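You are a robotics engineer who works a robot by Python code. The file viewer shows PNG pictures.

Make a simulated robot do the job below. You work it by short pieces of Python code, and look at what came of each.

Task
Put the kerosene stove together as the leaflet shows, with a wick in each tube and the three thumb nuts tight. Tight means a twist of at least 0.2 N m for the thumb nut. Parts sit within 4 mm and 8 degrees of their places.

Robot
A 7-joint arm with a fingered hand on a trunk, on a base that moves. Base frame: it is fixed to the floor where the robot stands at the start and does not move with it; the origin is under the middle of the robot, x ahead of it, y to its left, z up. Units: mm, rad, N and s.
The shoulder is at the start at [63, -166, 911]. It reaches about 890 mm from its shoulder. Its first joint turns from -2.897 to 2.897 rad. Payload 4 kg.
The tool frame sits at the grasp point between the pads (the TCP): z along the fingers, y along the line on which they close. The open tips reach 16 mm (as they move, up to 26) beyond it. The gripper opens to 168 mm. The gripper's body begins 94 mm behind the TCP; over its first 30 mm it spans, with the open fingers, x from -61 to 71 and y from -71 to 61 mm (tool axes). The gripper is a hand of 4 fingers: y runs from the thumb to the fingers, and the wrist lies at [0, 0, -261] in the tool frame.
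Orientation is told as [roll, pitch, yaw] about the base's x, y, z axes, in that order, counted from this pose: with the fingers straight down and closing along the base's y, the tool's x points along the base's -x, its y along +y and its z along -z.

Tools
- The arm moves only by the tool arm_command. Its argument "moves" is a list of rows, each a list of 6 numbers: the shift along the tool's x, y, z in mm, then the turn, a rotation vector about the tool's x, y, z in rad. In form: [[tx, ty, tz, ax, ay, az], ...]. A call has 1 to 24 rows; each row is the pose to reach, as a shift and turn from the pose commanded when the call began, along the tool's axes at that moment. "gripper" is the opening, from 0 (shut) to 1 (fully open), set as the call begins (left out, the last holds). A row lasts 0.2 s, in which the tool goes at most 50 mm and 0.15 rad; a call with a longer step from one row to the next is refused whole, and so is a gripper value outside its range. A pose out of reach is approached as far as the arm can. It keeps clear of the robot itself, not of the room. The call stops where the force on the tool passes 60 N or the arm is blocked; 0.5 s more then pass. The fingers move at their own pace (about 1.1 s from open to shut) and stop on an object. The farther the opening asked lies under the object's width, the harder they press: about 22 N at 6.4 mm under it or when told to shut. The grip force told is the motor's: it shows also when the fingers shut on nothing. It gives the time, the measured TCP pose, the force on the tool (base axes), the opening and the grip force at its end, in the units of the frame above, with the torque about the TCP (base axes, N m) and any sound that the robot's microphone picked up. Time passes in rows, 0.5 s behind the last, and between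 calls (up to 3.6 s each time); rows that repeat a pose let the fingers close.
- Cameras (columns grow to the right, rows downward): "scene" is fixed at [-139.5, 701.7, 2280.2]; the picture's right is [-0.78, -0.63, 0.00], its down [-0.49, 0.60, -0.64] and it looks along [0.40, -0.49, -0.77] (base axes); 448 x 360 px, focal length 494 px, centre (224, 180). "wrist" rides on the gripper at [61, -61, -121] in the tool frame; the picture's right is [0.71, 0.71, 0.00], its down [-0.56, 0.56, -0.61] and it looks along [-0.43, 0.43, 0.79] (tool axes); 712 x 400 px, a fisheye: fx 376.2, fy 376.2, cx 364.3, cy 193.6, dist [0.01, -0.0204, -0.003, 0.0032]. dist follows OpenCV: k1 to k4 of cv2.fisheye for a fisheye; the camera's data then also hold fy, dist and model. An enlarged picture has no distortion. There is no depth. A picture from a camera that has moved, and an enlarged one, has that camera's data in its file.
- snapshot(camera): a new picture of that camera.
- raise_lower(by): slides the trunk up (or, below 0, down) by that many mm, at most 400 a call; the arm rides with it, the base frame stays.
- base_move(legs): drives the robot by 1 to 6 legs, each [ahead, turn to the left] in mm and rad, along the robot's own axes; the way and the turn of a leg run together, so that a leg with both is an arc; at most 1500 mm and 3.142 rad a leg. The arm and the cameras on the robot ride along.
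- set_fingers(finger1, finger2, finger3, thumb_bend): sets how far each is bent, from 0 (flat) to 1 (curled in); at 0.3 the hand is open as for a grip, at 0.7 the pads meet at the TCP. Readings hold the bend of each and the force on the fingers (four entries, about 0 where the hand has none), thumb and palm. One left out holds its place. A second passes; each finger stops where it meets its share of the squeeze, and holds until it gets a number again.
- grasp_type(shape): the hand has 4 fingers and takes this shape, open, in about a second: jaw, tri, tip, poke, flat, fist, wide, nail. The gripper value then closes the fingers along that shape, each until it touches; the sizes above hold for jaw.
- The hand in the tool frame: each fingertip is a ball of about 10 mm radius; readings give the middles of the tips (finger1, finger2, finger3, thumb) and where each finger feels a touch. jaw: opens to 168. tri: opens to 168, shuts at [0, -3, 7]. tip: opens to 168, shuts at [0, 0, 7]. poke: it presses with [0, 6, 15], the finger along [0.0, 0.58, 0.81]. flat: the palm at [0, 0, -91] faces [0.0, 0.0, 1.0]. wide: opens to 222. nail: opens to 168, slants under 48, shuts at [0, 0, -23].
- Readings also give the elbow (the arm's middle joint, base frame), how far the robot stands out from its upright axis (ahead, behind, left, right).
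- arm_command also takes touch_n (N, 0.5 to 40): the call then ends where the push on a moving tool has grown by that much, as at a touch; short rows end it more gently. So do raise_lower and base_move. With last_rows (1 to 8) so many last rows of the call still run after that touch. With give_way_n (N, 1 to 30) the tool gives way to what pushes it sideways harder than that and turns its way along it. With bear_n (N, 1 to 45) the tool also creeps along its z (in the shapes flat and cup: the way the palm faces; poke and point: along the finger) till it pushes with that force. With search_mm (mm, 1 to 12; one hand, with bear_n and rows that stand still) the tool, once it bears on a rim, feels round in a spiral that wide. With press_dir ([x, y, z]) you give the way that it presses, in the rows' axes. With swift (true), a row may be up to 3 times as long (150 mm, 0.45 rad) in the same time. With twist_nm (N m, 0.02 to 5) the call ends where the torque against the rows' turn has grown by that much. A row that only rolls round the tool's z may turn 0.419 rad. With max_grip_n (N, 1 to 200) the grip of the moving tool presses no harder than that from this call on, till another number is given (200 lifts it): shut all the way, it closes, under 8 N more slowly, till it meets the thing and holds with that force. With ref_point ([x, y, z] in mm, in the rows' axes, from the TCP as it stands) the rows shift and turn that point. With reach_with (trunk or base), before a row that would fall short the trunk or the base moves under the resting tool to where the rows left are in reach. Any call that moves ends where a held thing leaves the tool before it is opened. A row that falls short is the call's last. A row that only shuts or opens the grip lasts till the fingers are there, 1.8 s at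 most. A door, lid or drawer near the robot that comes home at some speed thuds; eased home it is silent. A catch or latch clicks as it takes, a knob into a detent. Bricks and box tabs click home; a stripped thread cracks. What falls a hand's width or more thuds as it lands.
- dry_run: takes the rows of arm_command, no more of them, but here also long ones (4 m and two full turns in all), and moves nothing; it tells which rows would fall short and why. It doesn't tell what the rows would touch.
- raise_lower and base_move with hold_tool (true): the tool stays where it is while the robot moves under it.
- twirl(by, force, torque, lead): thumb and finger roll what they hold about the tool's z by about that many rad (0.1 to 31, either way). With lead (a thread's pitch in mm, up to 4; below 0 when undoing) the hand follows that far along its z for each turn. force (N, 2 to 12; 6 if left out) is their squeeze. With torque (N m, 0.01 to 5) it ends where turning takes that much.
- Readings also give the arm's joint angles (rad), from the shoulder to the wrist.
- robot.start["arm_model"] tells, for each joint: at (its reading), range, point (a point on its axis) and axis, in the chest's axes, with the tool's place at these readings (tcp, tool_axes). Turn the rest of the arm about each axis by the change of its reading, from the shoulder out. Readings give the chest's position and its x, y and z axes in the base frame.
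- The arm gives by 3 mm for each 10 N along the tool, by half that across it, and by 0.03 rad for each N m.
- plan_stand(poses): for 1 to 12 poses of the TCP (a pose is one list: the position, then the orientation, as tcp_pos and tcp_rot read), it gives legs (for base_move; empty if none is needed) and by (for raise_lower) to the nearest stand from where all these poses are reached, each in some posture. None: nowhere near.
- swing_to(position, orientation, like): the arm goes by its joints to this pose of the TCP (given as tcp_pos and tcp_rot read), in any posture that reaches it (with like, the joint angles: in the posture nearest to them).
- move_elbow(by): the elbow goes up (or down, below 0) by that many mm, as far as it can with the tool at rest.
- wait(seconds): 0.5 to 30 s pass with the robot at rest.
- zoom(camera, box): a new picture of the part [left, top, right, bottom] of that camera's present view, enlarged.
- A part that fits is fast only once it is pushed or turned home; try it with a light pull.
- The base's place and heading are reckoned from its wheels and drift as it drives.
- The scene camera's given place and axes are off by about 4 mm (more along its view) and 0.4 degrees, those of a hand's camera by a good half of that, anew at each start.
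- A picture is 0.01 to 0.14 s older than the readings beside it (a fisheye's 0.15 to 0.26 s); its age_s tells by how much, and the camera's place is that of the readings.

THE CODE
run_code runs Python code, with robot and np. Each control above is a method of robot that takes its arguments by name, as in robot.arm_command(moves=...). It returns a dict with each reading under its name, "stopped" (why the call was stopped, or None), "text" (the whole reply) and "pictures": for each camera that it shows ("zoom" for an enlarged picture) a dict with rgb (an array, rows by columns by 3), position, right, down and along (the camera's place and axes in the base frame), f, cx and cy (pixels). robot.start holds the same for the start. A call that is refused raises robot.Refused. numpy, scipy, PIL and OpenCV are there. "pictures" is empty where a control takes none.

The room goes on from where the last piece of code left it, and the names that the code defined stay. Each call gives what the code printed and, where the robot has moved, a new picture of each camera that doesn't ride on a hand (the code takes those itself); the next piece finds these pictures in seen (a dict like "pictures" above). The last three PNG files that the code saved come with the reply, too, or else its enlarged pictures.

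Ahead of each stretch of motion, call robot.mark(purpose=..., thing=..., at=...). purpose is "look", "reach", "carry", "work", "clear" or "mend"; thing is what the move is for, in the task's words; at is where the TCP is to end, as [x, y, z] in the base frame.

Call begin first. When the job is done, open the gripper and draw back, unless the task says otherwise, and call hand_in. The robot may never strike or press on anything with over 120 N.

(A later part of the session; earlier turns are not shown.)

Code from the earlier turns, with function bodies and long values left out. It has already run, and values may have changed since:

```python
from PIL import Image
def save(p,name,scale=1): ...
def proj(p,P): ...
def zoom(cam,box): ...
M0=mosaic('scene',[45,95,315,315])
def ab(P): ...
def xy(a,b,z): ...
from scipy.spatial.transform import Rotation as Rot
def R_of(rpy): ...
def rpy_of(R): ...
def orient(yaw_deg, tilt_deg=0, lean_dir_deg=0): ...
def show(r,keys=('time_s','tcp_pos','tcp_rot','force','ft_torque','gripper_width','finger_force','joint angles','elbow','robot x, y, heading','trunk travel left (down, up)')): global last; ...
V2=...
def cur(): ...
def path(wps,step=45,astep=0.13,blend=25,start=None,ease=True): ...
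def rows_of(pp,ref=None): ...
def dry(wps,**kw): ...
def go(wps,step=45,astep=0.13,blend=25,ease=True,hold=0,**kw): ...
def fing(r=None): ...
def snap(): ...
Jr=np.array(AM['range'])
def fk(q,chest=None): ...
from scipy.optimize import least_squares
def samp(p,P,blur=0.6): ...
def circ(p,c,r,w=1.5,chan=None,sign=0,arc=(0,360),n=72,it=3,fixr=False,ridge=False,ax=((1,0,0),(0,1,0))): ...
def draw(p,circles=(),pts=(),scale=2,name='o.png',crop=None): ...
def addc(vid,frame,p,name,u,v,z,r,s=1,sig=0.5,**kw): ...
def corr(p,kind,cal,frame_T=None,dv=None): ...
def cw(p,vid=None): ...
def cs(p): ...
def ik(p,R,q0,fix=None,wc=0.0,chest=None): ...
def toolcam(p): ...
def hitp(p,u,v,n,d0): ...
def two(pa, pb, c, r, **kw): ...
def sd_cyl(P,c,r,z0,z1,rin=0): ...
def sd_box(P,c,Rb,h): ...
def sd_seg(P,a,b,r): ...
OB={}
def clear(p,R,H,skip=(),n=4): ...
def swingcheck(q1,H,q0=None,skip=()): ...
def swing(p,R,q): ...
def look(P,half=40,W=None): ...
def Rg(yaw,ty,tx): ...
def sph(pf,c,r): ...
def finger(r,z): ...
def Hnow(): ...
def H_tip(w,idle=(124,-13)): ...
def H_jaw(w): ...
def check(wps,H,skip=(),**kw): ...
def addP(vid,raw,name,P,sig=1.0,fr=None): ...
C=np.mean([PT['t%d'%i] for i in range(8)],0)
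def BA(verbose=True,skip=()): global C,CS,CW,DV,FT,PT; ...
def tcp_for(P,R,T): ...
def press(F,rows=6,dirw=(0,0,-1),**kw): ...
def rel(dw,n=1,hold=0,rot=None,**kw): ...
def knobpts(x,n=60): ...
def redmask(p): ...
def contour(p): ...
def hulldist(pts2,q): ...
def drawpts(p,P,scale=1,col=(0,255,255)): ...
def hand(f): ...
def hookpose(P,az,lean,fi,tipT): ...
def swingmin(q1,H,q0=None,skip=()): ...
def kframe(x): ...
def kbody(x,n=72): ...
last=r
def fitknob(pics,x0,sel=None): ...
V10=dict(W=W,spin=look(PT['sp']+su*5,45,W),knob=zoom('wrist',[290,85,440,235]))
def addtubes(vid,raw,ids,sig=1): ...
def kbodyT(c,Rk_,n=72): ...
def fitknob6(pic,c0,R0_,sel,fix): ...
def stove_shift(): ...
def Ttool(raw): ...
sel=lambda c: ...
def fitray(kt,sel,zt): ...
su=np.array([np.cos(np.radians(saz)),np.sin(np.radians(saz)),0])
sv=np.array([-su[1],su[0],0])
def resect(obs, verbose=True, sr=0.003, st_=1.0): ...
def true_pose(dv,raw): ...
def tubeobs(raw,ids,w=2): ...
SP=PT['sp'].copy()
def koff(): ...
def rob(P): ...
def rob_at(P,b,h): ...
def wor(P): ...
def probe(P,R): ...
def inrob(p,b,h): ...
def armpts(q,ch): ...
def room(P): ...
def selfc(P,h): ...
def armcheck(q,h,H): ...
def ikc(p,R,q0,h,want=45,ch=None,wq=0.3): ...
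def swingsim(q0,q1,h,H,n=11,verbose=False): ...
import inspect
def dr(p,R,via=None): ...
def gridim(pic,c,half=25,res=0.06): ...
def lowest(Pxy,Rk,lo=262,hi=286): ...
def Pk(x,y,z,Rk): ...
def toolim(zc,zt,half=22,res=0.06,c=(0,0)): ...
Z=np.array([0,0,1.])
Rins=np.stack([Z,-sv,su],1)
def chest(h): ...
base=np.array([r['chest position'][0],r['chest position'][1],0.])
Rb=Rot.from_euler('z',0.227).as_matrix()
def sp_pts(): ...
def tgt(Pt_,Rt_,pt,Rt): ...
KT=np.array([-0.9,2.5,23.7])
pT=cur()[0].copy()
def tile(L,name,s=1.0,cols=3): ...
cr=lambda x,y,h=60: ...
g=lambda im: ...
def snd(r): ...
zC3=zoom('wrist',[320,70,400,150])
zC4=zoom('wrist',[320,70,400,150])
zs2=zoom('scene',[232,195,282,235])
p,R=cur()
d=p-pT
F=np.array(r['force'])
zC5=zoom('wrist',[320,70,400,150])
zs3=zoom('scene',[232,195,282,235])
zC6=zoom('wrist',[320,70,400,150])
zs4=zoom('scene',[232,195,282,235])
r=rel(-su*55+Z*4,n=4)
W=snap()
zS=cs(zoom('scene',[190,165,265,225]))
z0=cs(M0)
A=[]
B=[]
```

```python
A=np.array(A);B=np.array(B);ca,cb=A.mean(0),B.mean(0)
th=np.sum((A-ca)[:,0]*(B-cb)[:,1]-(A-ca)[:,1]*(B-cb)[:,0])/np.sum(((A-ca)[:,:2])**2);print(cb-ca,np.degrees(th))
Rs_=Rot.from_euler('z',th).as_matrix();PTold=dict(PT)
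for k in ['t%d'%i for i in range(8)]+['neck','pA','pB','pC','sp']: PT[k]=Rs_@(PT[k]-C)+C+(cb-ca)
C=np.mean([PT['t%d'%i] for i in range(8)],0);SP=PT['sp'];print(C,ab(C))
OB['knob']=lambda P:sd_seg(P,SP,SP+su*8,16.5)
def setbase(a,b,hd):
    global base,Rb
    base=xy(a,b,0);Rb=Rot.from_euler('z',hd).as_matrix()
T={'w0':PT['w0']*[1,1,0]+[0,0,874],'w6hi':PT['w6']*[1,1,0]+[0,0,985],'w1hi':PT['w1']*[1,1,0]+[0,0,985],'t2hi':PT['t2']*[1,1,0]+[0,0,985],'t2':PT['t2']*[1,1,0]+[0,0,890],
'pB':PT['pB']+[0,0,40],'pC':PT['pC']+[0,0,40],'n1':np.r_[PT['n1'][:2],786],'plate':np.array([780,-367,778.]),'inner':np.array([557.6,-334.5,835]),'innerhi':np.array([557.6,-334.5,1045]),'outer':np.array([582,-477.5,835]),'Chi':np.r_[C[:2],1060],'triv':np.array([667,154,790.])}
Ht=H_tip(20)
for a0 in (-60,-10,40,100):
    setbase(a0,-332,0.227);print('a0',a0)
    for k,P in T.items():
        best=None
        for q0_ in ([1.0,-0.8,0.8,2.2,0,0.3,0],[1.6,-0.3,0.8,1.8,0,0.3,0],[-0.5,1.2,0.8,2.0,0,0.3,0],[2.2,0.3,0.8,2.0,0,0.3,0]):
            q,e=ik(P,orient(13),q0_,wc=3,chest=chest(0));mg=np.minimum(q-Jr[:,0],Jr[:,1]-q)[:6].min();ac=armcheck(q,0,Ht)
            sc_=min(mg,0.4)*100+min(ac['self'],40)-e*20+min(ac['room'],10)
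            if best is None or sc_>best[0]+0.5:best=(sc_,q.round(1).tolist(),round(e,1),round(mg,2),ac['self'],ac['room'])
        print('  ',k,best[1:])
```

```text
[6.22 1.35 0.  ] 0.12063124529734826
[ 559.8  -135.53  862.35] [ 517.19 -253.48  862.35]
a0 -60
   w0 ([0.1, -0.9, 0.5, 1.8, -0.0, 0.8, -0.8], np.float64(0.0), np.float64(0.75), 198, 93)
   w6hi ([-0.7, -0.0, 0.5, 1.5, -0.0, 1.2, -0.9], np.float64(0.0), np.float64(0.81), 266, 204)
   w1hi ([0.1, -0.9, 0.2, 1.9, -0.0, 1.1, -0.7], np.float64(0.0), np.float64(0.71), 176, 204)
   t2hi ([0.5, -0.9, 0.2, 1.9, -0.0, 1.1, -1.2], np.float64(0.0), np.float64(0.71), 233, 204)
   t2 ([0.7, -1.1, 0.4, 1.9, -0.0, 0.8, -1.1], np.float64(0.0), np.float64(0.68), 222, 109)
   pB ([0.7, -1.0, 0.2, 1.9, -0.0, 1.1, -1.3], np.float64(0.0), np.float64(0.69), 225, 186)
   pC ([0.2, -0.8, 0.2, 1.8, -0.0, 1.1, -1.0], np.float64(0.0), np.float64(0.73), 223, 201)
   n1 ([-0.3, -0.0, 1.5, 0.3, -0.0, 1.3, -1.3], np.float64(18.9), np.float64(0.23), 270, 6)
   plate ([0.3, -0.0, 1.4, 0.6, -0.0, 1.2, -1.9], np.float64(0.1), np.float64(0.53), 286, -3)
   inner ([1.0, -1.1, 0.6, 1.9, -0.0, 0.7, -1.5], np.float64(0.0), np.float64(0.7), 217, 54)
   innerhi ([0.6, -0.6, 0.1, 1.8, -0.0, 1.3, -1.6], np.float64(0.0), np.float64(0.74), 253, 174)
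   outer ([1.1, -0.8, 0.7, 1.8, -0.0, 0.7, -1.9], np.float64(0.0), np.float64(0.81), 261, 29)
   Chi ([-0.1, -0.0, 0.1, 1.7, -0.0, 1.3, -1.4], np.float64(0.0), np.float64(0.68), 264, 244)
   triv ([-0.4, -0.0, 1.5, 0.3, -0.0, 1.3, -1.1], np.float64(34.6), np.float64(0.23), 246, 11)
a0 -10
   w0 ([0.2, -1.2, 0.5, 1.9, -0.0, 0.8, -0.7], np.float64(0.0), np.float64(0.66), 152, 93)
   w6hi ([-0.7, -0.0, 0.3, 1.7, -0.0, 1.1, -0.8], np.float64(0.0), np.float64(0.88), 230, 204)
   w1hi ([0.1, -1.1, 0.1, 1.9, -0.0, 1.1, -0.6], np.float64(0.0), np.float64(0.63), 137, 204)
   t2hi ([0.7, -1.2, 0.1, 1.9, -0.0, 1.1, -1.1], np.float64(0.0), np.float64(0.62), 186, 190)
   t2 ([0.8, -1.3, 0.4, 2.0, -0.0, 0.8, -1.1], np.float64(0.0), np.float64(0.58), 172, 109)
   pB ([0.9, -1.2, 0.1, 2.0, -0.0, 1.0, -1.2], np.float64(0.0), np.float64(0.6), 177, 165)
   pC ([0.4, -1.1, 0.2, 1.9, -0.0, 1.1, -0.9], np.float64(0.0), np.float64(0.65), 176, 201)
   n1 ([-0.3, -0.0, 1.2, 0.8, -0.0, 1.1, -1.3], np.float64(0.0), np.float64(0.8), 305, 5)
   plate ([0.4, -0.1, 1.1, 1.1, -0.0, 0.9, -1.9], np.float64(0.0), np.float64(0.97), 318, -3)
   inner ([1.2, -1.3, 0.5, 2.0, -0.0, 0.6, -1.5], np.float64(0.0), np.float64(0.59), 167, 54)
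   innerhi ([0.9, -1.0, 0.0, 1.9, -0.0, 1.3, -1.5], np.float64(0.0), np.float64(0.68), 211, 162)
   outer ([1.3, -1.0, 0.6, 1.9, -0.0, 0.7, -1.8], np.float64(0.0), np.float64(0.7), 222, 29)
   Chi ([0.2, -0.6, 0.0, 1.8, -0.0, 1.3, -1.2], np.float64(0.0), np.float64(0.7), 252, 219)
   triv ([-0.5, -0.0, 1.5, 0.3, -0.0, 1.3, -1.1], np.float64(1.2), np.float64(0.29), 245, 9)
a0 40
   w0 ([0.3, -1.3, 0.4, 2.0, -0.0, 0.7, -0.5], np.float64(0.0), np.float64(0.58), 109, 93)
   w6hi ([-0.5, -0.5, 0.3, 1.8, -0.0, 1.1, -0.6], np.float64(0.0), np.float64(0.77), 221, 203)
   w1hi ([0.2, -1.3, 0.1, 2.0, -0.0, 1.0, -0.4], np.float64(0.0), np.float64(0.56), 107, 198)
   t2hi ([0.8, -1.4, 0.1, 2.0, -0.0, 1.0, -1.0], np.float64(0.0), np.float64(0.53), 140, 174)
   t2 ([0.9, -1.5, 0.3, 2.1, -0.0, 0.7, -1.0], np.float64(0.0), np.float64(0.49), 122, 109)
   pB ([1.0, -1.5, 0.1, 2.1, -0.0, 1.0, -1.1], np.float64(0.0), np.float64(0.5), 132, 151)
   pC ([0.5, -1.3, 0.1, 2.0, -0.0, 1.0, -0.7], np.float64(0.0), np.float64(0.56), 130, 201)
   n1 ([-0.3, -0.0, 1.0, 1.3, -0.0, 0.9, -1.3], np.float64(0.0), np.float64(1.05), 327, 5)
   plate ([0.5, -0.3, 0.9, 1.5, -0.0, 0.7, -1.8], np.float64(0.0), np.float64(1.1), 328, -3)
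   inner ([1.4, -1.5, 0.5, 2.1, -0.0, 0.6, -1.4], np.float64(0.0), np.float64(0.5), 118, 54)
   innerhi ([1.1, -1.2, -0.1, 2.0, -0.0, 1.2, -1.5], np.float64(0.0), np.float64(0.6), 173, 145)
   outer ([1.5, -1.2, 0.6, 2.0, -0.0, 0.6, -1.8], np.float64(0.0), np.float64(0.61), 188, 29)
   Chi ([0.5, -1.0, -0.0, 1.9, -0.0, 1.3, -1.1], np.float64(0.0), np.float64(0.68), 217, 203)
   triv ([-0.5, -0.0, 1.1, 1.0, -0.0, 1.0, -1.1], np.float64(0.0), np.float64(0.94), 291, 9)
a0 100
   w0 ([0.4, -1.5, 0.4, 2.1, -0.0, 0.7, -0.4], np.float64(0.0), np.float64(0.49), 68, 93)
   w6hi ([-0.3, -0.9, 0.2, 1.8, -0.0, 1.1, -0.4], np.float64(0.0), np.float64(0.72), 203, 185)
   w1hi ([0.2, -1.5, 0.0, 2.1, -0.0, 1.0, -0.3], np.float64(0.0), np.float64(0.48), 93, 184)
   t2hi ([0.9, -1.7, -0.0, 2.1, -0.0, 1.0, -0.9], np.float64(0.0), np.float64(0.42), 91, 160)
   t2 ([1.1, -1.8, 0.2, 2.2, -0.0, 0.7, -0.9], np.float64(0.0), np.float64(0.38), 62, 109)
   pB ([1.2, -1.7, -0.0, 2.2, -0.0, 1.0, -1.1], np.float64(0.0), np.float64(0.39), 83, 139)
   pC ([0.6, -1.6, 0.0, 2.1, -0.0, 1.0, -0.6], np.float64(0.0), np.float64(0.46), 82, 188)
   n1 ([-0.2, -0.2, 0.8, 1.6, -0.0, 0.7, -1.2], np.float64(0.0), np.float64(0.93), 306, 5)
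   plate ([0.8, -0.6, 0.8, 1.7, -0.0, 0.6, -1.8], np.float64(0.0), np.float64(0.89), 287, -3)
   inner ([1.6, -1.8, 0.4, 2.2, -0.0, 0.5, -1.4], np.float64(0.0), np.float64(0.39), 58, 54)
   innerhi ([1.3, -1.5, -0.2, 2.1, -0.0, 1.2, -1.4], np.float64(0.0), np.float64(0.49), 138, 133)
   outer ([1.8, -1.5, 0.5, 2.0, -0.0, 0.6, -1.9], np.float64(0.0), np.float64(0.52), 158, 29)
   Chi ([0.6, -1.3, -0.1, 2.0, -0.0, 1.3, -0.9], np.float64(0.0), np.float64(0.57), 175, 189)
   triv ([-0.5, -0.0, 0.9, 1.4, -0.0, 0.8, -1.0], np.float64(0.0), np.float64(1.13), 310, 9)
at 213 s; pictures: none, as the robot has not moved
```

```python
for a0 in (100,115):
  setbase(a0,-332,0.227)
  for h in (0,-60,-120):
    out=[]
    for k,P in dict(drum=np.array([984,-280.4,835.]),drumhi=np.array([984,-280.4,880.]),spr=np.array([1006,-405,778.])).items():
        for lean in (0,5,10,15,20):
            d=P[:2]-(base+Rb@[60,0,0])[:2];az=np.degrees(np.arctan2(d[1],d[0]))+180
            q,e=ik(P,orient(-33,lean,az),[0.9,-0.3,0.8,1,0,0.9,-1],wc=1,chest=chest(h))
            if e<0.5 and q[3]>0.35: out.append((k,lean,q.round(1).tolist(),armcheck(q,h,Ht)['room']));break
    print(a0,h,out)
print(last['joint angles'],last['chest position'])
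```

```text
100 0 [('drum', 10, [0.2, -0.0, 1.3, 0.6, -0.0, 1.1, -1.0], 52), ('drumhi', 10, [0.2, -0.0, 1.2, 0.6, -0.0, 1.2, -1.0], 97), ('spr', 20, [0.4, -0.0, 1.3, 0.7, 0.0, 0.7, -1.1], -12)]
100 -60 [('drum', 10, [0.2, -0.0, 1.2, 0.6, -0.0, 1.2, -1.0], 52), ('drumhi', 15, [0.2, -0.0, 1.0, 0.8, 0.0, 1.1, -1.0], 96), ('spr', 20, [0.4, -0.0, 1.2, 0.8, 0.0, 0.8, -1.1], -12)]
100 -120 [('drum', 15, [0.2, -0.0, 1.0, 0.8, 0.0, 1.1, -1.0], 51), ('drumhi', 15, [0.2, -0.0, 1.0, 0.6, -0.0, 1.3, -1.0], 66), ('spr', 20, [0.4, -0.0, 1.1, 0.8, 0.0, 0.9, -1.1], -12)]
115 0 [('drum', 5, [0.2, -0.0, 1.4, 0.4, -0.0, 1.3, -1.0], 53), ('drumhi', 10, [0.2, -0.0, 1.1, 0.8, 0.0, 1.1, -1.0], 97), ('spr', 15, [0.4, -0.0, 1.4, 0.6, -0.0, 0.9, -1.1], -11)]
115 -60 [('drum', 10, [0.2, -0.0, 1.0, 0.8, 0.0, 1.1, -1.0], 52), ('drumhi', 10, [0.2, -0.0, 1.0, 0.7, -0.0, 1.2, -1.0], 97), ('spr', 15, [0.4, -0.0, 1.2, 0.7, 0.0, 0.9, -1.1], -11)]
115 -120 [('drum', 10, [0.2, -0.0, 1.0, 0.7, -0.0, 1.3, -1.0], 52), ('drumhi', 10, [0.2, -0.0, 1.1, 0.4, -0.0, 1.5, -1.0], 64), ('spr', 15, [0.4, -0.0, 1.1, 0.7, -0.0, 1.1, -1.1], -11)]
[-1.489, 1.667, 1.279, 2.054, 0.778, -1.827, 2.325] [-158.4, -374.1, 1071.6]
at 213 s; pictures: none, as the robot has not moved
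```

```python
Hs=np.vstack([H_tip(20),H_tip(8,(98,5)),H_tip(8,(111,-3))])
yaws=np.arange(-90,90,7.5)
print('yaw ',' '.join('%4.0f'%y for y in yaws))
for i in range(8):
    P=PT['t%d'%i]*[1,1,0]
    print('t%d  '%i,' '.join('%4.0f'%min(clear(P+[0,0,z],orient(y),Hs,skip=('burner','bowl'),n=1)[0][0] for z in (890,905,920,935,950)) for y in yaws))
for i in range(8):
    P=PT['w%d'%i]*[1,1,0]
    print('w%d  '%i,' '.join('%4.0f'%min(clear(P+[0,0,z],orient(y),Hs,skip=['w%d'%k for k in range(i+1)],n=1)[0][0] for z in (874,890,905,920,935)) for y in yaws))
for i in range(8):print(PT['w%d'%i].round(1))
save(V10['wicks'],'a.png');save(V2['wicks'],'b.png')
```

```text
yaw   -90  -82  -75  -68  -60  -52  -45  -38  -30  -22  -15   -8    0    8   15   22   30   38   45   52   60   68   75   82
t0     39   32   26   19   12    0    0    8   11   15   21   27   34   32   21    9   -3  -13  -11   -9   -0   10   21   31
t1     16   22    8   -7  -13    2    2   -4   -9  -12   -9   -5    1    7   13    2  -14  -12    4   11    7    5    6   10
t2     -2   -5  -14  -12    1   14   26   29   22   15    9    3   -1   -2   -1   -2    7   16   23   29   29   23   14    5
t3     -4  -15  -10   -4    0    8   17   26   29   27   20   13    4   -3   -2   -3   -0    5   11   17   24   29   22    9
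t4    -14   -2   15   20   14    9    6    6    8   13   -0  -15   -9    7   11    5   -1   -6  -11  -12   -7   -2    4   -4
t5     15   21   27   34   37   27   17    7   -4  -12  -14  -11    1   13   24   32   32   25   18   13    9    7   -1    4
t6     -7   -6   -1    6   12   19   21    7   -8  -14   -4    1    0    4   10   17   24   27   21    5   -6   -3   -4   -7
t7     11    4   -2   -6   -7   -6   -2   -7   -4   10   23   29   23   15    8    2   -0    2   -8  -13   -3   12   23   17
w0     -1   -1    0  -11  -15   -5    7   13    9    6    4    1   -1   -1    0    3    6    8   12   13   10    6    4    1
w1      1   -1    6   15   14   -2  -15   -8    8    7    4    1   -0   -1    0    3    6    8   12   12   -0  -10   -4    6
w2     -0   -1    0   -6  -10   -5    7   13   10    7    4    1   -0   -1    0    3    6    8   12   13   10    7    4    1
w3      1   -0    6   15   14   11   14   13   10    6    4    1   -1   -1    0    3    5    8   11   12   -0  -10   -4    8
w4     -0   -1    0    3    5    8   12   13   10    7    4    1   -0   -1    0    3    6    8   12   13   10    7    4    1
w5     27   28   25   21   18   16   14   13   10    6    4    1   -0   -1    0    3    6    8   12   15   18   21   23   25
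w6     -0   -1    0    3    5    8   11   15   18   21   23   25   27   28   26   24   22   20   16   13   10    7    4    1
w7     49   49   49   49   49   49   49   49   49   49   49   49   49   49   49   49   49   49   49   49   49   49   49   49
[443.6  25.7 873.9]
[402.1  21.9 874.6]
[440.   67.4 874.2]
[398.2  63.7 874.8]
[436.1 109.3 875. ]
[394.3 105.3 875.2]
[432.2 151.1 875.2]
[390.6 147.  875.3]
at 213 s; pictures: a.png, b.png
```

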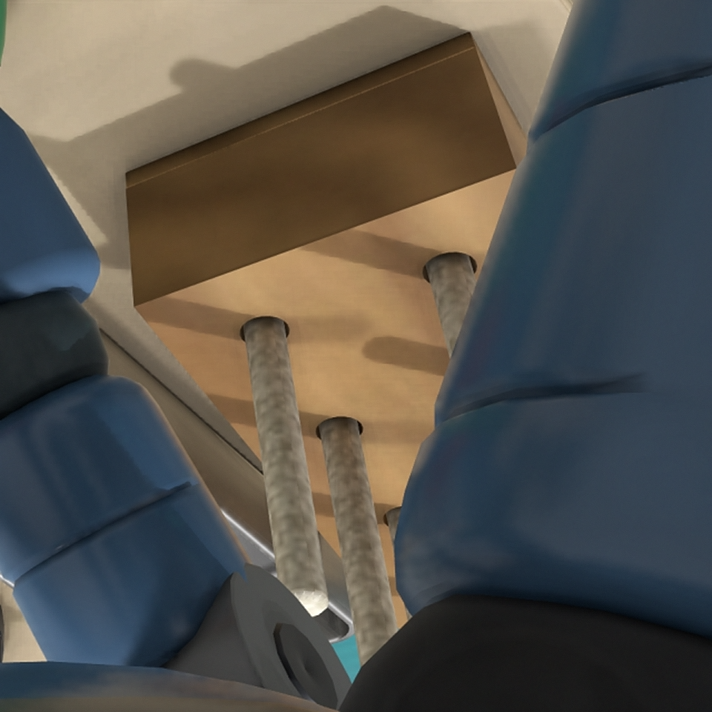

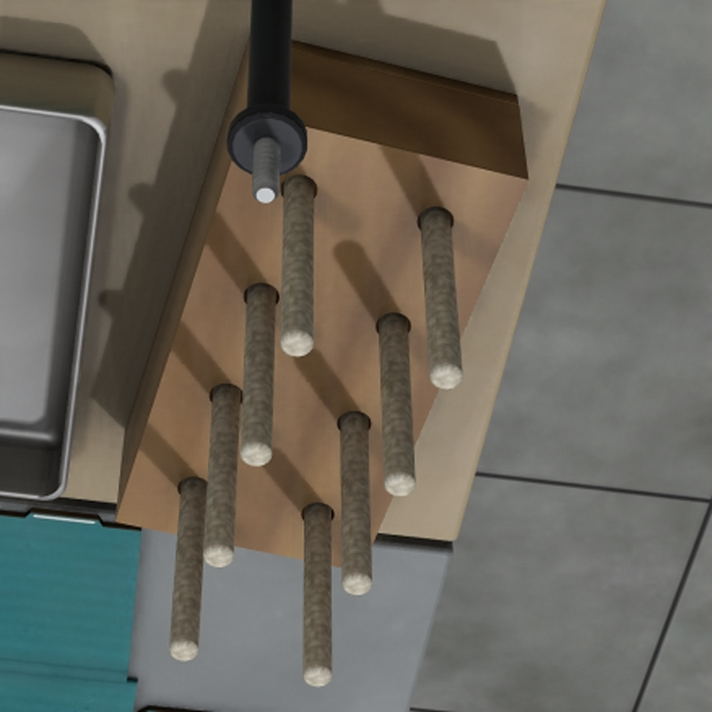

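```python
A0=85
cb_=ab(np.r_[last['chest position'][:2],0]);print(cb_)
Dfw=A0-cb_[0]
setbase(A0,cb_[1]+Dfw*np.sin(0.227-np.radians(12.5)),0.227);baseF=base.copy()
hcur=-28
qW,e=ik(PT['w0']*[1,1,0]+[0,0,985],orient(-38),[0.3,-1.3,0.1,2.0,0,1.0,0.4],wc=3,chest=chest(0));print(qW.round(2),e)
setbase(cb_[0],cb_[1],0.227)
qW2,e=ik(PT['w0']*[1,1,0]+[0,0,985]-Rb[:,0]*Dfw,orient(-38),qW,wc=3,chest=chest(hcur));print(qW2.round(2),e)
q0=np.array(last['joint angles']);Hj=H_jaw(48)
swingsim(q0,qW2,hcur,Hj,n=11,verbose=True)
for s in np.linspace(0,1,6):print(ab(fk(q0+s*(qW2-q0),chest(hcur))[0]).round(0))
```

```text
[-235.62 -330.95    0.  ]
[ 0.23 -1.37  0.07  2.02 -0.    1.04  0.46] 0.0071206062076287985
[ 0.17 -1.3   0.    2.   -0.    1.14  0.45] 0.005541877608149373
[567.  70. 844.] {'room': 36, 'things': 31, 'self': 73}
[631.  81. 852.] {'room': 19, 'things': -7, 'self': 139}
[682. 105. 857.] {'room': 30, 'things': -15, 'self': 190}
[715. 141. 859.] {'room': 43, 'things': -12, 'self': 231}
[728. 186. 861.] {'room': 56, 'things': -8, 'self': 265}
[715. 236. 865.] {'room': 64, 'things': 4, 'self': 290}
[677. 281. 874.] {'room': 78, 'things': -5, 'self': 295}
[614. 313. 890.] {'room': 97, 'things': 10, 'self': 270}
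[533. 322. 914.] {'room': 139, 'things': 71, 'self': 245}
[443. 303. 946.] {'room': 204, 'things': 163, 'self': 221}
[356. 254. 985.] {'room': 268, 'things': 257, 'self': 163}
min room/things/self [ 19 -15  73] off line 231 sink 0 end [356. 254. 985.]
[ 331. -256.  844.]
[ 445. -220.  857.]
[ 490. -138.  861.]
[439. -44. 874.]
[295.  -4. 914.]
[118. -74. 985.]
at 213 s; pictures: none, as the robot has not moved
```

```python
qW2,e=ik(PT['w0']*[1,1,0]+[0,0,1000]-Rb[:,0]*Dfw,orient(-38),qW,wc=3,chest=chest(hcur))
for a1,z1,pit in ((280,980,45),(260,1000,60),(250,1020,75),(240,1020,90)):
    R1=Rot.from_rotvec(sv*np.radians(pit)).as_matrix()@Rins;P1=xy(a1,-230,z1)
    q1,e=ik(P1,R1,q0,wc=3,chest=chest(hcur));print(a1,z1,pit,q1.round(2),round(e,1),rpy_of(R1))
    swingsim(q0,q1,hcur,Hj,n=15);swingsim(q1,qW2,hcur,Hj,n=15)
```

```text
280 980 45 [-1.62  1.92  0.07  2.24 -0.22  0.06  1.36] 0.0 [ 0.    0.79 -2.91]
min room/things/self [36 14 60] off line 117 sink 0 end [517.  96. 980.]
min room/things/self [180  95  60] off line 160 sink 12 end [ 356.  254. 1000.]
260 1000 60 [-1.39  1.67 -0.07  2.15 -0.17  0.54  1.41] 0.0 [ 0.    0.52 -2.91]
min room/things/self [36  8 65] off line 137 sink 0 end [ 497.   97. 1000.]
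min room/things/self [215 127  65] off line 126 sink 9 end [ 356.  254. 1000.]
250 1020 75 [-1.12  1.33 -0.1   2.02 -0.1   0.96  1.44] 0.0 [ 0.    0.26 -2.91]
min room/things/self [36  2 73] off line 147 sink 0 end [ 486.   97. 1020.]
min room/things/self [236 153  98] off line 99 sink 0 end [ 356.  254. 1000.]
240 1020 90 [-0.91  1.01 -0.01  1.9  -0.    1.26  1.46] 0.0 [ 0.    0.   -2.91]
min room/things/self [32 -4 73] off line 145 sink 0 end [ 476.   97. 1020.]
min room/things/self [240 164 150] off line 79 sink 0 end [ 356.  254. 1000.]
at 213 s; pictures: none, as the robot has not moved
```

```python
R1=Rot.from_rotvec(sv*np.radians(65)).as_matrix()@Rins;P1=xy(265,-225,1005)
wps=[(P1,R1)];dry(wps,astep=0.14);check(wps,Hj)
pW=PT['w0']*[1,1,0]+[0,0,1000]
robot.mark(purpose='reach',thing='wick',at=[float(x) for x in pW-[0,0,126]])
r=go(wps,astep=0.14)
q1=np.array(r['joint angles']);hcur=r['chest position'][2]-1099.5
qW2,e=ik(pW-Rb[:,0]*Dfw,orient(-38),qW,wc=3,chest=chest(hcur));print(hcur,qW2.round(2))
swingsim(q1,qW2,hcur,Hj,n=15)
```

```text
10 rows would fall short: row 4, 5, 6, 7, 8, 9, 10 (row 4: joint 4, 5, 7 at its end (1 is at the shoulder); short by 17.0 mm and 0.105 rad; another posture of the arm reaches the last pose; with reach_with the robot looks for a place from which the rows are in reach)

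[('table', (24.7, [378.0, -177.0, 846.0])), ('knob', (34.5, [373.0, -176.0, 858.0]))]
stopped: None | time_s=214.4 tcp_pos=[358.4, -173.8, 890.8] tcp_rot=[0.026, 1.224, -2.882] force=[0.1, -0.6, 0.1] ft_torque=[-0.01, 0.01, -0.03] gripper_width=41.3 finger_force=0.0 joint angles=[-1.223, 1.246, 0.908, 2.583, 1.461, -1.599, 3.012] elbow=[145.4, -151.7, 1201.0] robot x, y, heading=[-159.6, -376.1, 0.228] trunk travel left (down, up)=[-555.0, 35.0]
-32.40000000000009 [ 0.13 -1.25 -0.04  1.98 -0.    1.2   0.45]
min room/things/self [95  6 97] off line 139 sink 0 end [ 356.  254. 1000.]
at 214 s; pictures: scene
```

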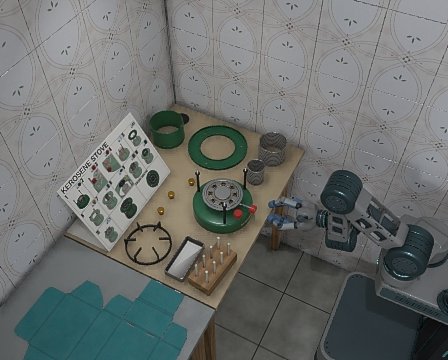

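```python
best=[]
for a1,b1,z1,pit,yw in ((260,-230,1000,60,0),(230,-230,1030,60,0),(220,-200,1040,75,0),(200,-170,1050,90,-20),(180,-130,1060,90,-40)):
    R1=Rot.from_euler('z',np.radians(yw)).as_matrix()@Rot.from_rotvec(sv*np.radians(pit)).as_matrix()@Rins;P1=xy(a1,b1,z1)
    qa,e=ik(P1,R1,[-1.2,1.4,0,2.1,0,0.7,1.5],wc=3,chest=chest(hcur));print(a1,z1,pit,qa.round(2),round(e,1))
    swingsim(q1,qa,hcur,Hj,n=15);swingsim(qa,qW2,hcur,Hj,n=15)
for z2,back in ((1060,0),(1080,0),(1080,60),(1100,60)):
    qb,e=ik(pW*[1,1,0]+[0,0,z2]-Rb[:,0]*(Dfw+back),orient(-38),qW,wc=3,chest=chest(hcur));print(z2,back,qb.round(2),e);swingsim(q1,qb,hcur,Hj,n=21)
```

```text
260 1000 60 [-1.38  1.66 -0.08  2.15 -0.17  0.56  1.41] 0.0
min room/things/self [95 59 63] off line 176 sink 0 end [ 497.   97. 1000.]
min room/things/self [215 128  63] off line 125 sink 9 end [ 356.  254. 1000.]
230 1030 60 [-1.39  1.72 -0.22  2.18 -0.21  0.67  1.41] 0.0
min room/things/self [95 59 30] off line 185 sink 0 end [ 467.   97. 1030.]
min room/things/self [237 150  30] off line 120 sink 0 end [ 356.  254. 1000.]
220 1040 75 [-1.21  1.33 -0.19  2.02 -0.07  1.05  1.5 ] 0.0
min room/things/self [95 59 62] off line 182 sink 0 end [ 457.  127. 1040.]
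min room/things/self [251 171  62] off line 94 sink 0 end [ 356.  254. 1000.]
200 1050 90 [-1.06  1.02 -0.11  1.87 -0.    1.37  1.96] 0.0
min room/things/self [95 59 97] off line 175 sink 0 end [ 437.  157. 1050.]
min room/things/self [262 191 105] off line 71 sink 0 end [ 356.  254. 1000.]
180 1060 90 [-1.16  1.01 -0.11  1.84 -0.    1.41  2.42] 0.0
min room/things/self [95 59 89] off line 159 sink 0 end [ 417.  197. 1060.]
min room/things/self [270 204  89] off line 68 sink 0 end [ 356.  254. 1000.]
1060 0 [-0.02 -1.08 -0.16  1.89 -0.    1.41  0.41] 0.009109319106926986
min room/things/self [95  3 97] off line 147 sink 0 end [ 356.  254. 1060.]
1080 0 [-0.06 -1.03 -0.18  1.84 -0.    1.48  0.4 ] 0.012510020822073847
min room/things/self [95  5 97] off line 151 sink 0 end [ 356.  254. 1080.]
1080 60 [-0.05 -1.24 -0.26  1.92 -0.    1.48  0.61] 0.01314951821521586
min room/things/self [95 10 97] off line 172 sink 0 end [ 296.  254. 1080.]
1100 60 [-0.08 -1.2  -0.27  1.86 -0.01  1.55  0.61] 0.030495404822339884
min room/things/self [95  9 97] off line 178 sink 0 end [ 296.  254. 1100.]
at 214 s; pictures: none, as the robot has not moved
```

```python
R1=Rot.from_euler('z',np.radians(-20)).as_matrix()@Rot.from_rotvec(sv*np.radians(85)).as_matrix()@Rins;P1=xy(210,-180,1030)
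qa,e=ik(P1,R1,[-1.1,1.1,0,1.9,0,1.2,1.9],wc=3,chest=chest(hcur));swingsim(q1,qa,hcur,Hj,n=15)
r=swing(P1,R1,qa);print(qa.round(2))
if not r['stopped']:
    hcur=r['chest position'][2]-1099.5
    swingsim(np.array(r['joint angles']),qW2,hcur,Hj,n=15)
    r=swing(pW-Rb[:,0]*Dfw,orient(-38),qW2);print(qW2.round(2))
W=snap();save(W,'w.png',1.5)
```

```text
min room/things/self [95 59 97] off line 176 sink 0 end [ 447.  147. 1030.]
stopped: None | time_s=218.2 tcp_pos=[244.3, -130.0, 1029.8] tcp_rot=[-0.002, 0.09, 3.021] force=[-0.6, -0.4, -0.2] ft_torque=[0.02, 0.02, 0.01] gripper_width=41.4 finger_force=0.1 joint angles=[-1.187, 1.161, -0.073, 1.909, 0.091, 1.218, 1.859] elbow=[-58.6, -194.1, 1330.4] robot x, y, heading=[-159.6, -376.1, 0.228] trunk travel left (down, up)=[-550.0, 40.0]
[-1.16  1.13 -0.08  1.93  0.09  1.22  1.86]
min room/things/self [251 173  95] off line 85 sink 0 end [ 356.  254. 1000.]
stopped: None | time_s=222.5 tcp_pos=[132.8, -46.0, 999.1] tcp_rot=[-0.002, 0.001, -0.669] force=[-0.1, -0.1, -0.3] ft_torque=[-0.02, -0.01, 0.03] gripper_width=41.4 finger_force=0.1 joint angles=[0.084, -1.203, -0.065, 2.005, 0.0, 1.203, 0.443] elbow=[68.0, -320.8, 1329.7] robot x, y, heading=[-159.6, -376.1, 0.228] trunk travel left (down, up)=[-550.0, 40.0]
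[ 0.13 -1.25 -0.04  1.98 -0.    1.2   0.45]
at 222 s; pictures: scene, w.png
```

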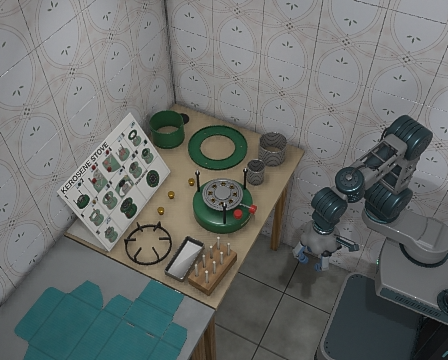

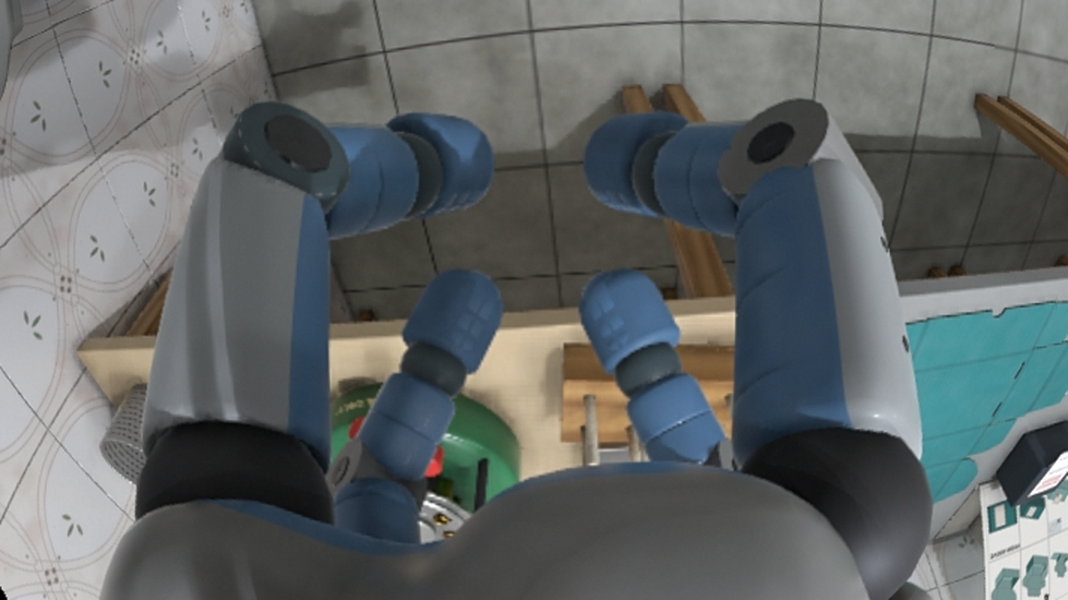

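```python
r=robot.grasp_type(shape='tip');show(r)
r=robot.base_move(legs=[[float(Dfw),0]]);show(r);fing();print(r['text'].split('\n')[-1]);print(r['chest position'],r['chest axes'])
W=snap();save(W,'w.png',1.8)
Image.fromarray(drawpts(cw(W),np.array([PT[k] for k in PT if k[0] in 'twp']),1.8)).save('w.png')
```

```text
stopped: None | time_s=223.4 tcp_pos=[132.6, -46.2, 999.2] tcp_rot=[-0.002, 0.001, -0.669] force=[-0.2, 0.0, -0.1] ft_torque=[0.0, 0.0, 0.0] gripper_width=167.2 finger_force=0.2 joint angles=[0.084, -1.201, -0.066, 2.005, -0.002, 1.203, 0.443] elbow=[68.0, -320.8, 1329.7] robot x, y, heading=[-159.6, -376.1, 0.228] trunk travel left (down, up)=[-550.0, 40.0]
stopped: None | time_s=225.6 tcp_pos=[441.0, 24.4, 1000.2] tcp_rot=[-0.002, 0.001, -0.669] force=[-0.5, -0.4, 0.2] ft_torque=[0.0, -0.06, -0.02] gripper_width=167.3 finger_force=0.0 joint angles=[0.084, -1.201, -0.066, 2.005, -0.002, 1.204, 0.443] elbow=[379.2, -248.8, 1328.9] robot x, y, heading=[152.9, -306.1, 0.229] trunk travel left (down, up)=[-550.0, 40.0]
{'gripper_width': 167.3, 'finger_force': 0.0, 'shape': 'tip', 'bend': [0.04, 0.3, 0.05, 0.29], 'finger forces': [0.0, 0.1, 0.0, 0.0, 0.1, 0.0], 'fingertips': [[124.2, 0.3, -12.8], [-0.4, 92.7, 7.4], [-124.7, -0.1, -11.6], [0.0, -92.7, 5.5]]}
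stops so far: 2
[150.6, -303.7, 1066.4] [[0.9744, 0.225, 0.0005], [-0.225, 0.9744, -0.0001], [-0.0005, 0.0, 1.0]]
at 226 s; pictures: scene, w.png
```

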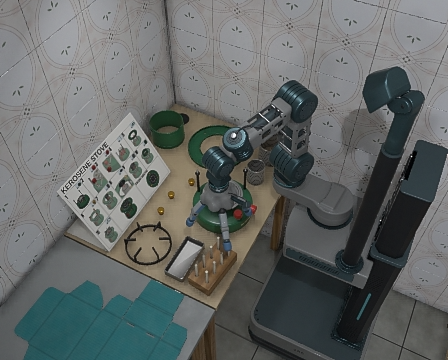

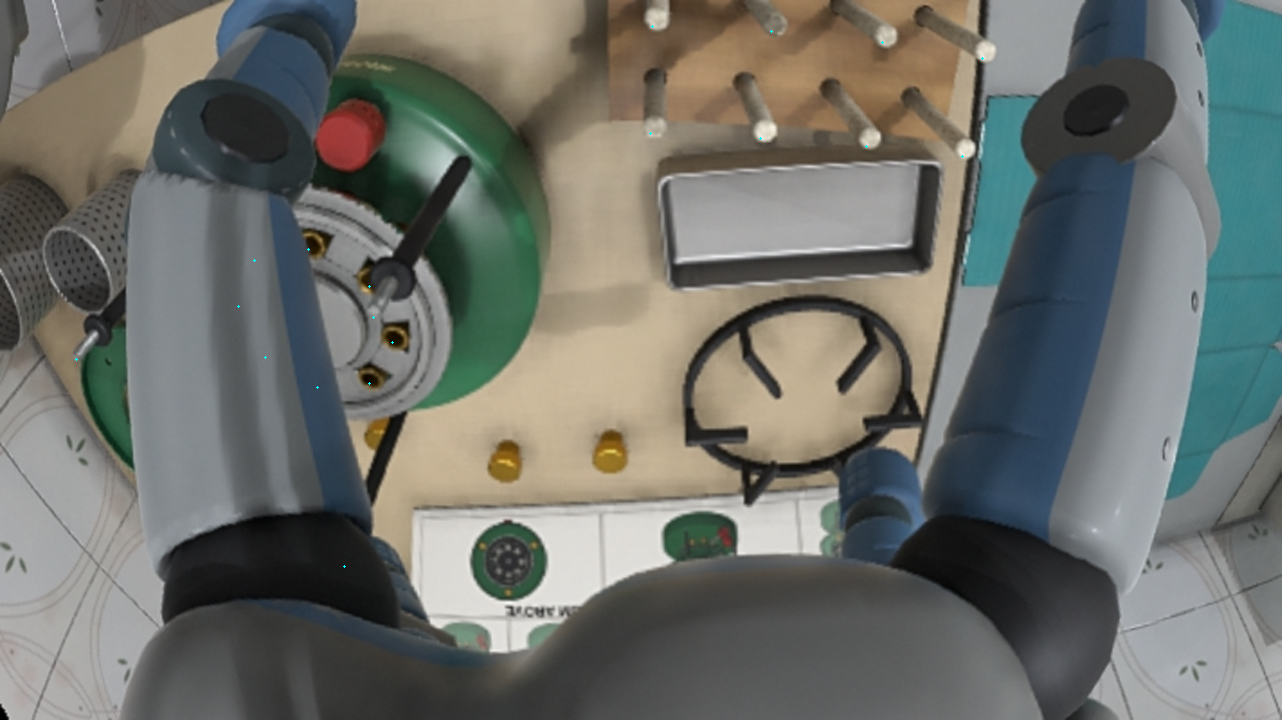

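```python
V13=dict(W=W,w01=zoom('wrist',[340,0,450,100]),w45=zoom('wrist',[450,0,560,100]),tubes=zoom('wrist',[160,115,265,230]),triv=zoom('wrist',[370,150,520,300]),nuts=zoom('wrist',[260,210,370,290]),pB=zoom('wrist',[10,110,110,210]))
tile([V13[k] for k in('w01','w45','tubes','triv','nuts','pB')],'a.png',0.75,3)
```

```text
at 226 s; pictures: a.png
```

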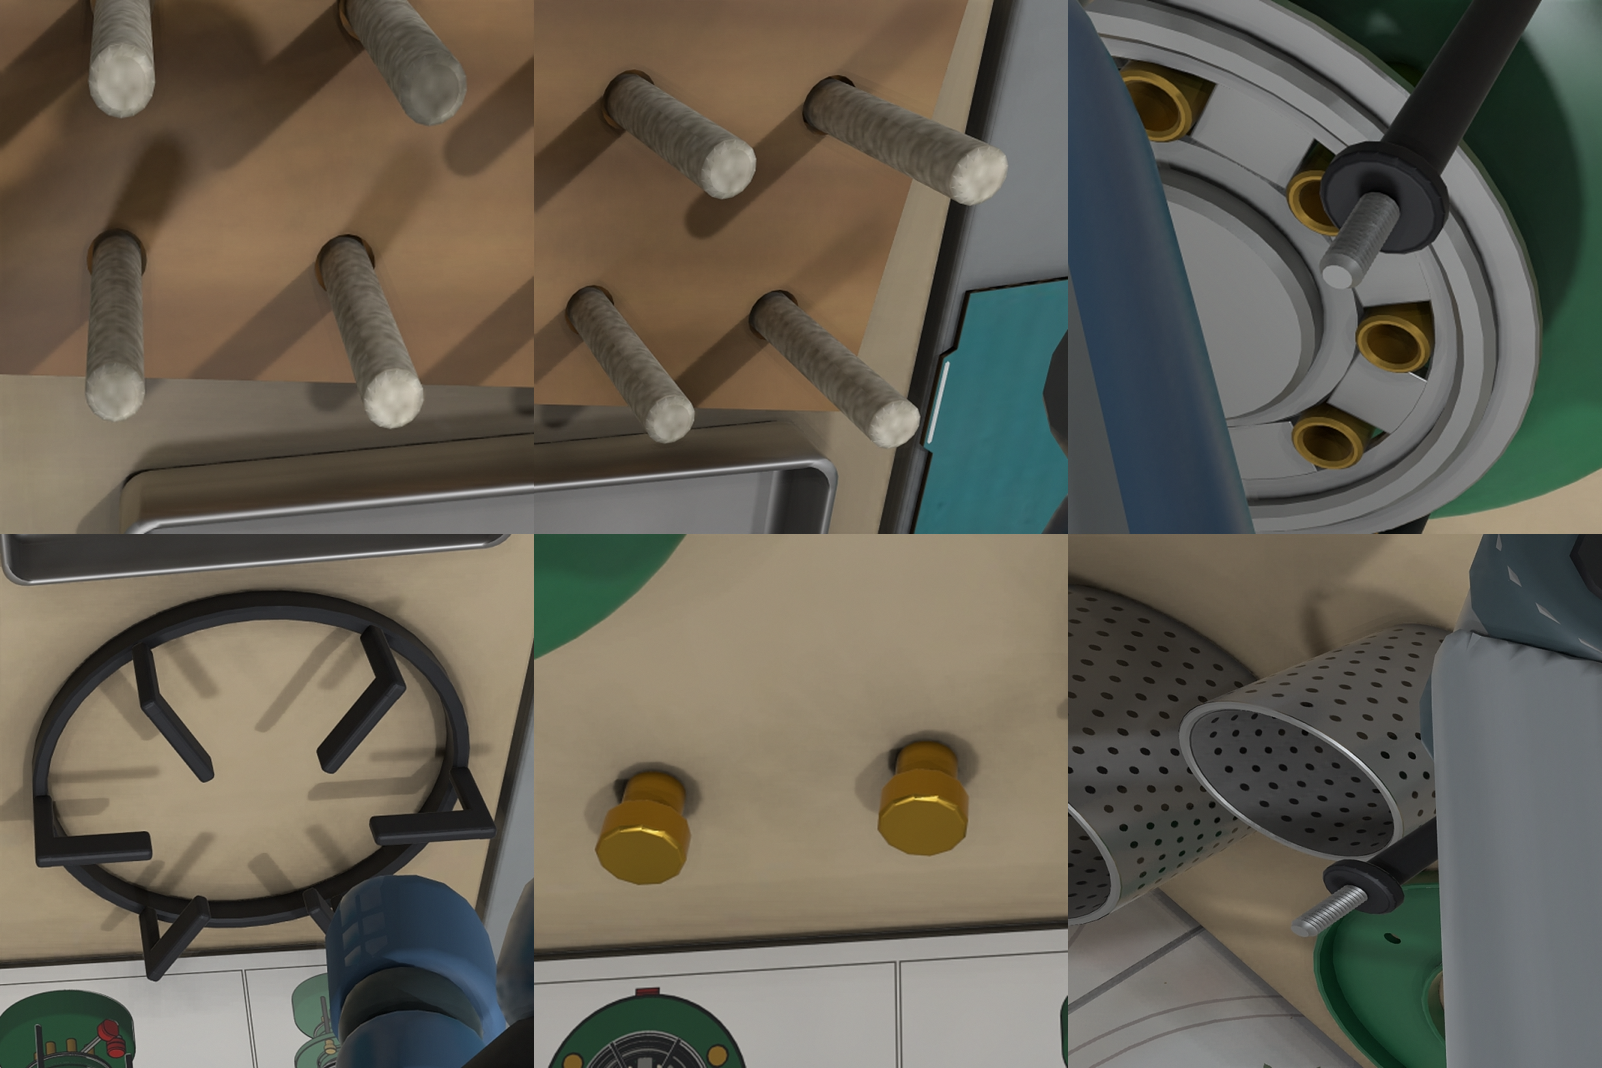

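```python
L=[('w01','w1',122,84),('w01','w3',433,90),('w01','w0',115,391),('w01','w2',393,398),('w45','w5',194,169),('w45','w7',445,175),('w45','w4',136,419),('w45','w6',362,424),
('tubes','t3',87,106),('tubes','t5',326,344),('tubes','t6',260,442),('tubes','pC',269,275),('nuts','n2',109,319),('nuts','n1',389,289),('pB','pB',233,396)]
obs13=[(V13[a],PT[k],u/0.75,v/0.75,3.0) for a,k,u,v in L]
def ffit(x):
    return np.r_[np.concatenate([(proj(corr(o[0],'wrist',CW,x[:3],x[3:]),o[1])-o[2:4])/o[4] for o in obs13]),x[3:6]/0.002,x[6:]/0.7,x[:2]/10,x[2]/0.02]
s=least_squares(ffit,np.zeros(9),x_scale=[1,1,.002,.002,.002,.002,1,1,1],loss='soft_l1',f_scale=2)
print(s.x[:2].round(2),s.x[2:6]*1000,s.x[6:].round(2));print({l[1]:(s.fun[2*i:2*i+2]*3).round(0).tolist() for i,l in enumerate(L)})
FTn=s.x[:3].copy();dv13=s.x[3:].copy()
c0_=np.array([550,-150,0.])
def r2m(P): return Rot.from_euler('z',FTn[2]).as_matrix()@(np.asarray(P,float)-c0_)+c0_+np.r_[FTn[:2],0]
def m2r(P): return Rot.from_euler('z',-FTn[2]).as_matrix()@(np.asarray(P,float)-c0_-np.r_[FTn[:2],0])+c0_
def Rzn(s=1): return Rot.from_euler('z',s*FTn[2]).as_matrix()
def cur(): return r2m(last['tcp_pos']),Rzn()@R_of(last['tcp_rot'])
def cw(p,vid=None): return corr(p,'wrist',CW,FTn,DV.get(vid))
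def cwd(p,dv):
    q=cw(p);Rd=Rot.from_rotvec(dv[:3]).as_matrix()
    q.update(position=q['position']+dv[3:],right=Rd@q['right'],down=Rd@q['down'],along=Rd@q['along']);return q
def resect(obs,verbose=True,sr=0.003,st_=1.0):
    lite=[{k:v for k,v in o[0].items() if k!='rgb' and k[0]!='_'} for o in obs]
    f=lambda x:np.r_[np.concatenate([(proj(cwd(l,x),o[1])-o[2:4])/o[4] for l,o in zip(lite,obs)]),x[:3]/sr,x[3:]/st_]
    s=least_squares(f,np.zeros(6),x_scale=[sr]*3+[st_]*3,loss='soft_l1',f_scale=2)
    if verbose:print('resect',(s.x[:3]*1000).round(1),s.x[3:].round(2),'res',np.abs(s.fun[:-6]).max().round(1))
    return s.x
def swing(p,R,q):
    r=robot.swing_to(position=[float(x) for x in m2r(p)],orientation=[float(x) for x in rpy_of(Rzn(-1)@R)],like=[float(x) for x in q]);show(r);return r
def mark(purpose,thing,P): robot.mark(purpose=purpose,thing=thing,at=[float(x) for x in m2r(P)])
def sync():
    global base,Rb,hcur
    c=r2m(last['chest position']);base=np.r_[c[:2],0];hcur=c[2]-1099.5
    ax=np.array(last['chest axes'][0]);Rb=Rot.from_euler('z',np.arctan2(ax[1],ax[0])+FTn[2]).as_matrix()
sync();print(ab(base),hcur,cur()[0])
def drok(wps,**kw):
    pp=path(wps,**kw);rr=rows_of(pp)
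    if len(rr)>24: rr=[rr[int(i)] for i in np.linspace(0,len(rr)-1,24)]
    t=robot.dry_run(moves=rr)['text'].split('fingertips')[0].strip()
    if 'every row is in reach' not in t: raise RuntimeError(t)
def show(r,keys=('time_s','tcp_pos','tcp_rot','force','ft_torque','gripper_width','finger_force','joint angles','trunk travel left (down, up)')):
    global last
    last=r
    print('stopped:',(r['stopped'] or '')[:60] or None,'|',' '.join(f"{k[:6]}={r[k]}" for k in keys if k in r));snd(r)
```

```text
[ 2.41 -1.58] [-2.5   0.12  1.1  -0.02] [ 0.01 -0.01  0.64]
{'w1': [-4.0, -2.0], 'w3': [-0.0, -1.0], 'w0': [-2.0, -0.0], 'w2': [-1.0, 1.0], 'w5': [1.0, -0.0], 'w7': [2.0, 1.0], 'w4': [1.0, 2.0], 'w6': [2.0, 2.0], 't3': [-10.0, -0.0], 't5': [-1.0, -0.0], 't6': [0.0, 1.0], 'pC': [7.0, 1.0], 'n2': [-3.0, 1.0], 'n1': [2.0, -3.0], 'pB': [5.0, -2.0]}
[  83.15 -330.11    0.  ] -33.09999999999991 [ 443.84   23.09 1000.2 ]
at 226 s; pictures: none, as the robot has not moved
```

```python
def wtop(i,zt=874.3):
    P=np.r_[PT['w%d'%i][:2],zt];z=look(P,32);pc=cw(z);d=P-pc['position'];az=np.degrees(np.arctan2(d[1],d[0]))
    c,r_,e,n=circ(pc,P,4.0,w=3.0,chan=(-0.55,0,1),sign=-1,arc=(az-95,az+95),fixr=True,it=4)
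    c2,r2,e2,n2=circ(pc,c,4.0,w=0.8,chan=(-0.55,0,1),sign=-1,arc=(az-95,az+95),it=2)
    print('wick',i,(c-P)[:2].round(2),'r',round(r2,2),'e',round(e,2),n)
    return c,draw(pc,circles=[(c,4.0)],pts=[c],scale=1,name=None),e,n
YW={0:-38,1:-64,2:-38,3:-48,4:-40,5:-65,6:-8,7:0}
TB={0:(2,-38),1:(4,-68),2:(3,-30),3:(5,-58),4:(6,-47),5:(1,-82),6:(7,-8),7:(0,2)}
ph=np.r_[PT['w0'][:2],900];Rw=orient(YW[0])
wps=[(ph,Rw)];drok(wps);check(wps,H_tip(22))
mark('reach','wick',ph-[0,0,27])
r=go(wps,step=20,gripper=22/168,max_grip_n=9);fing()
c,im,e,n=wtop(0);Image.fromarray(im).save('z.png');save(snap(),'w.png',1.5)
print(cur()[0]-c)
```

```text
[('w0', (12.8, [444.0, 26.0, 900.0])), ('postC', (35.1, [444.0, 25.0, 927.0]))]
stopped: None | time_s=227.4 tcp_po=[439.9, 25.9, 900.5] tcp_ro=[-0.004, -0.003, -0.66] force=[0.4, 0.4, 0.5] ft_tor=[-0.04, -0.02, 0.01] grippe=43.6 finger=0.1 joint =[0.089, -1.211, 0.106, 2.187, 0.0, 0.852, 0.44] trunk =[-550.0, 40.0]
{'gripper_width': 43.6, 'finger_force': 0.1, 'shape': 'tip', 'bend': [0.04, 0.57, 0.05, 0.61], 'finger forces': [0.0, 0.0, 0.0, 0.0, 0.0, 0.1], 'fingertips': [[124.2, 0.3, -12.8], [0.1, 36.2, 6.4], [-124.7, -0.1, -11.6], [0.1, -29.4, 6.3]]}
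wick 0 [-0.08  0.66] r 4.3 e 0.05 72
[-0.78 -1.81 26.2 ]
at 228 s; pictures: scene, z.png, w.png
```

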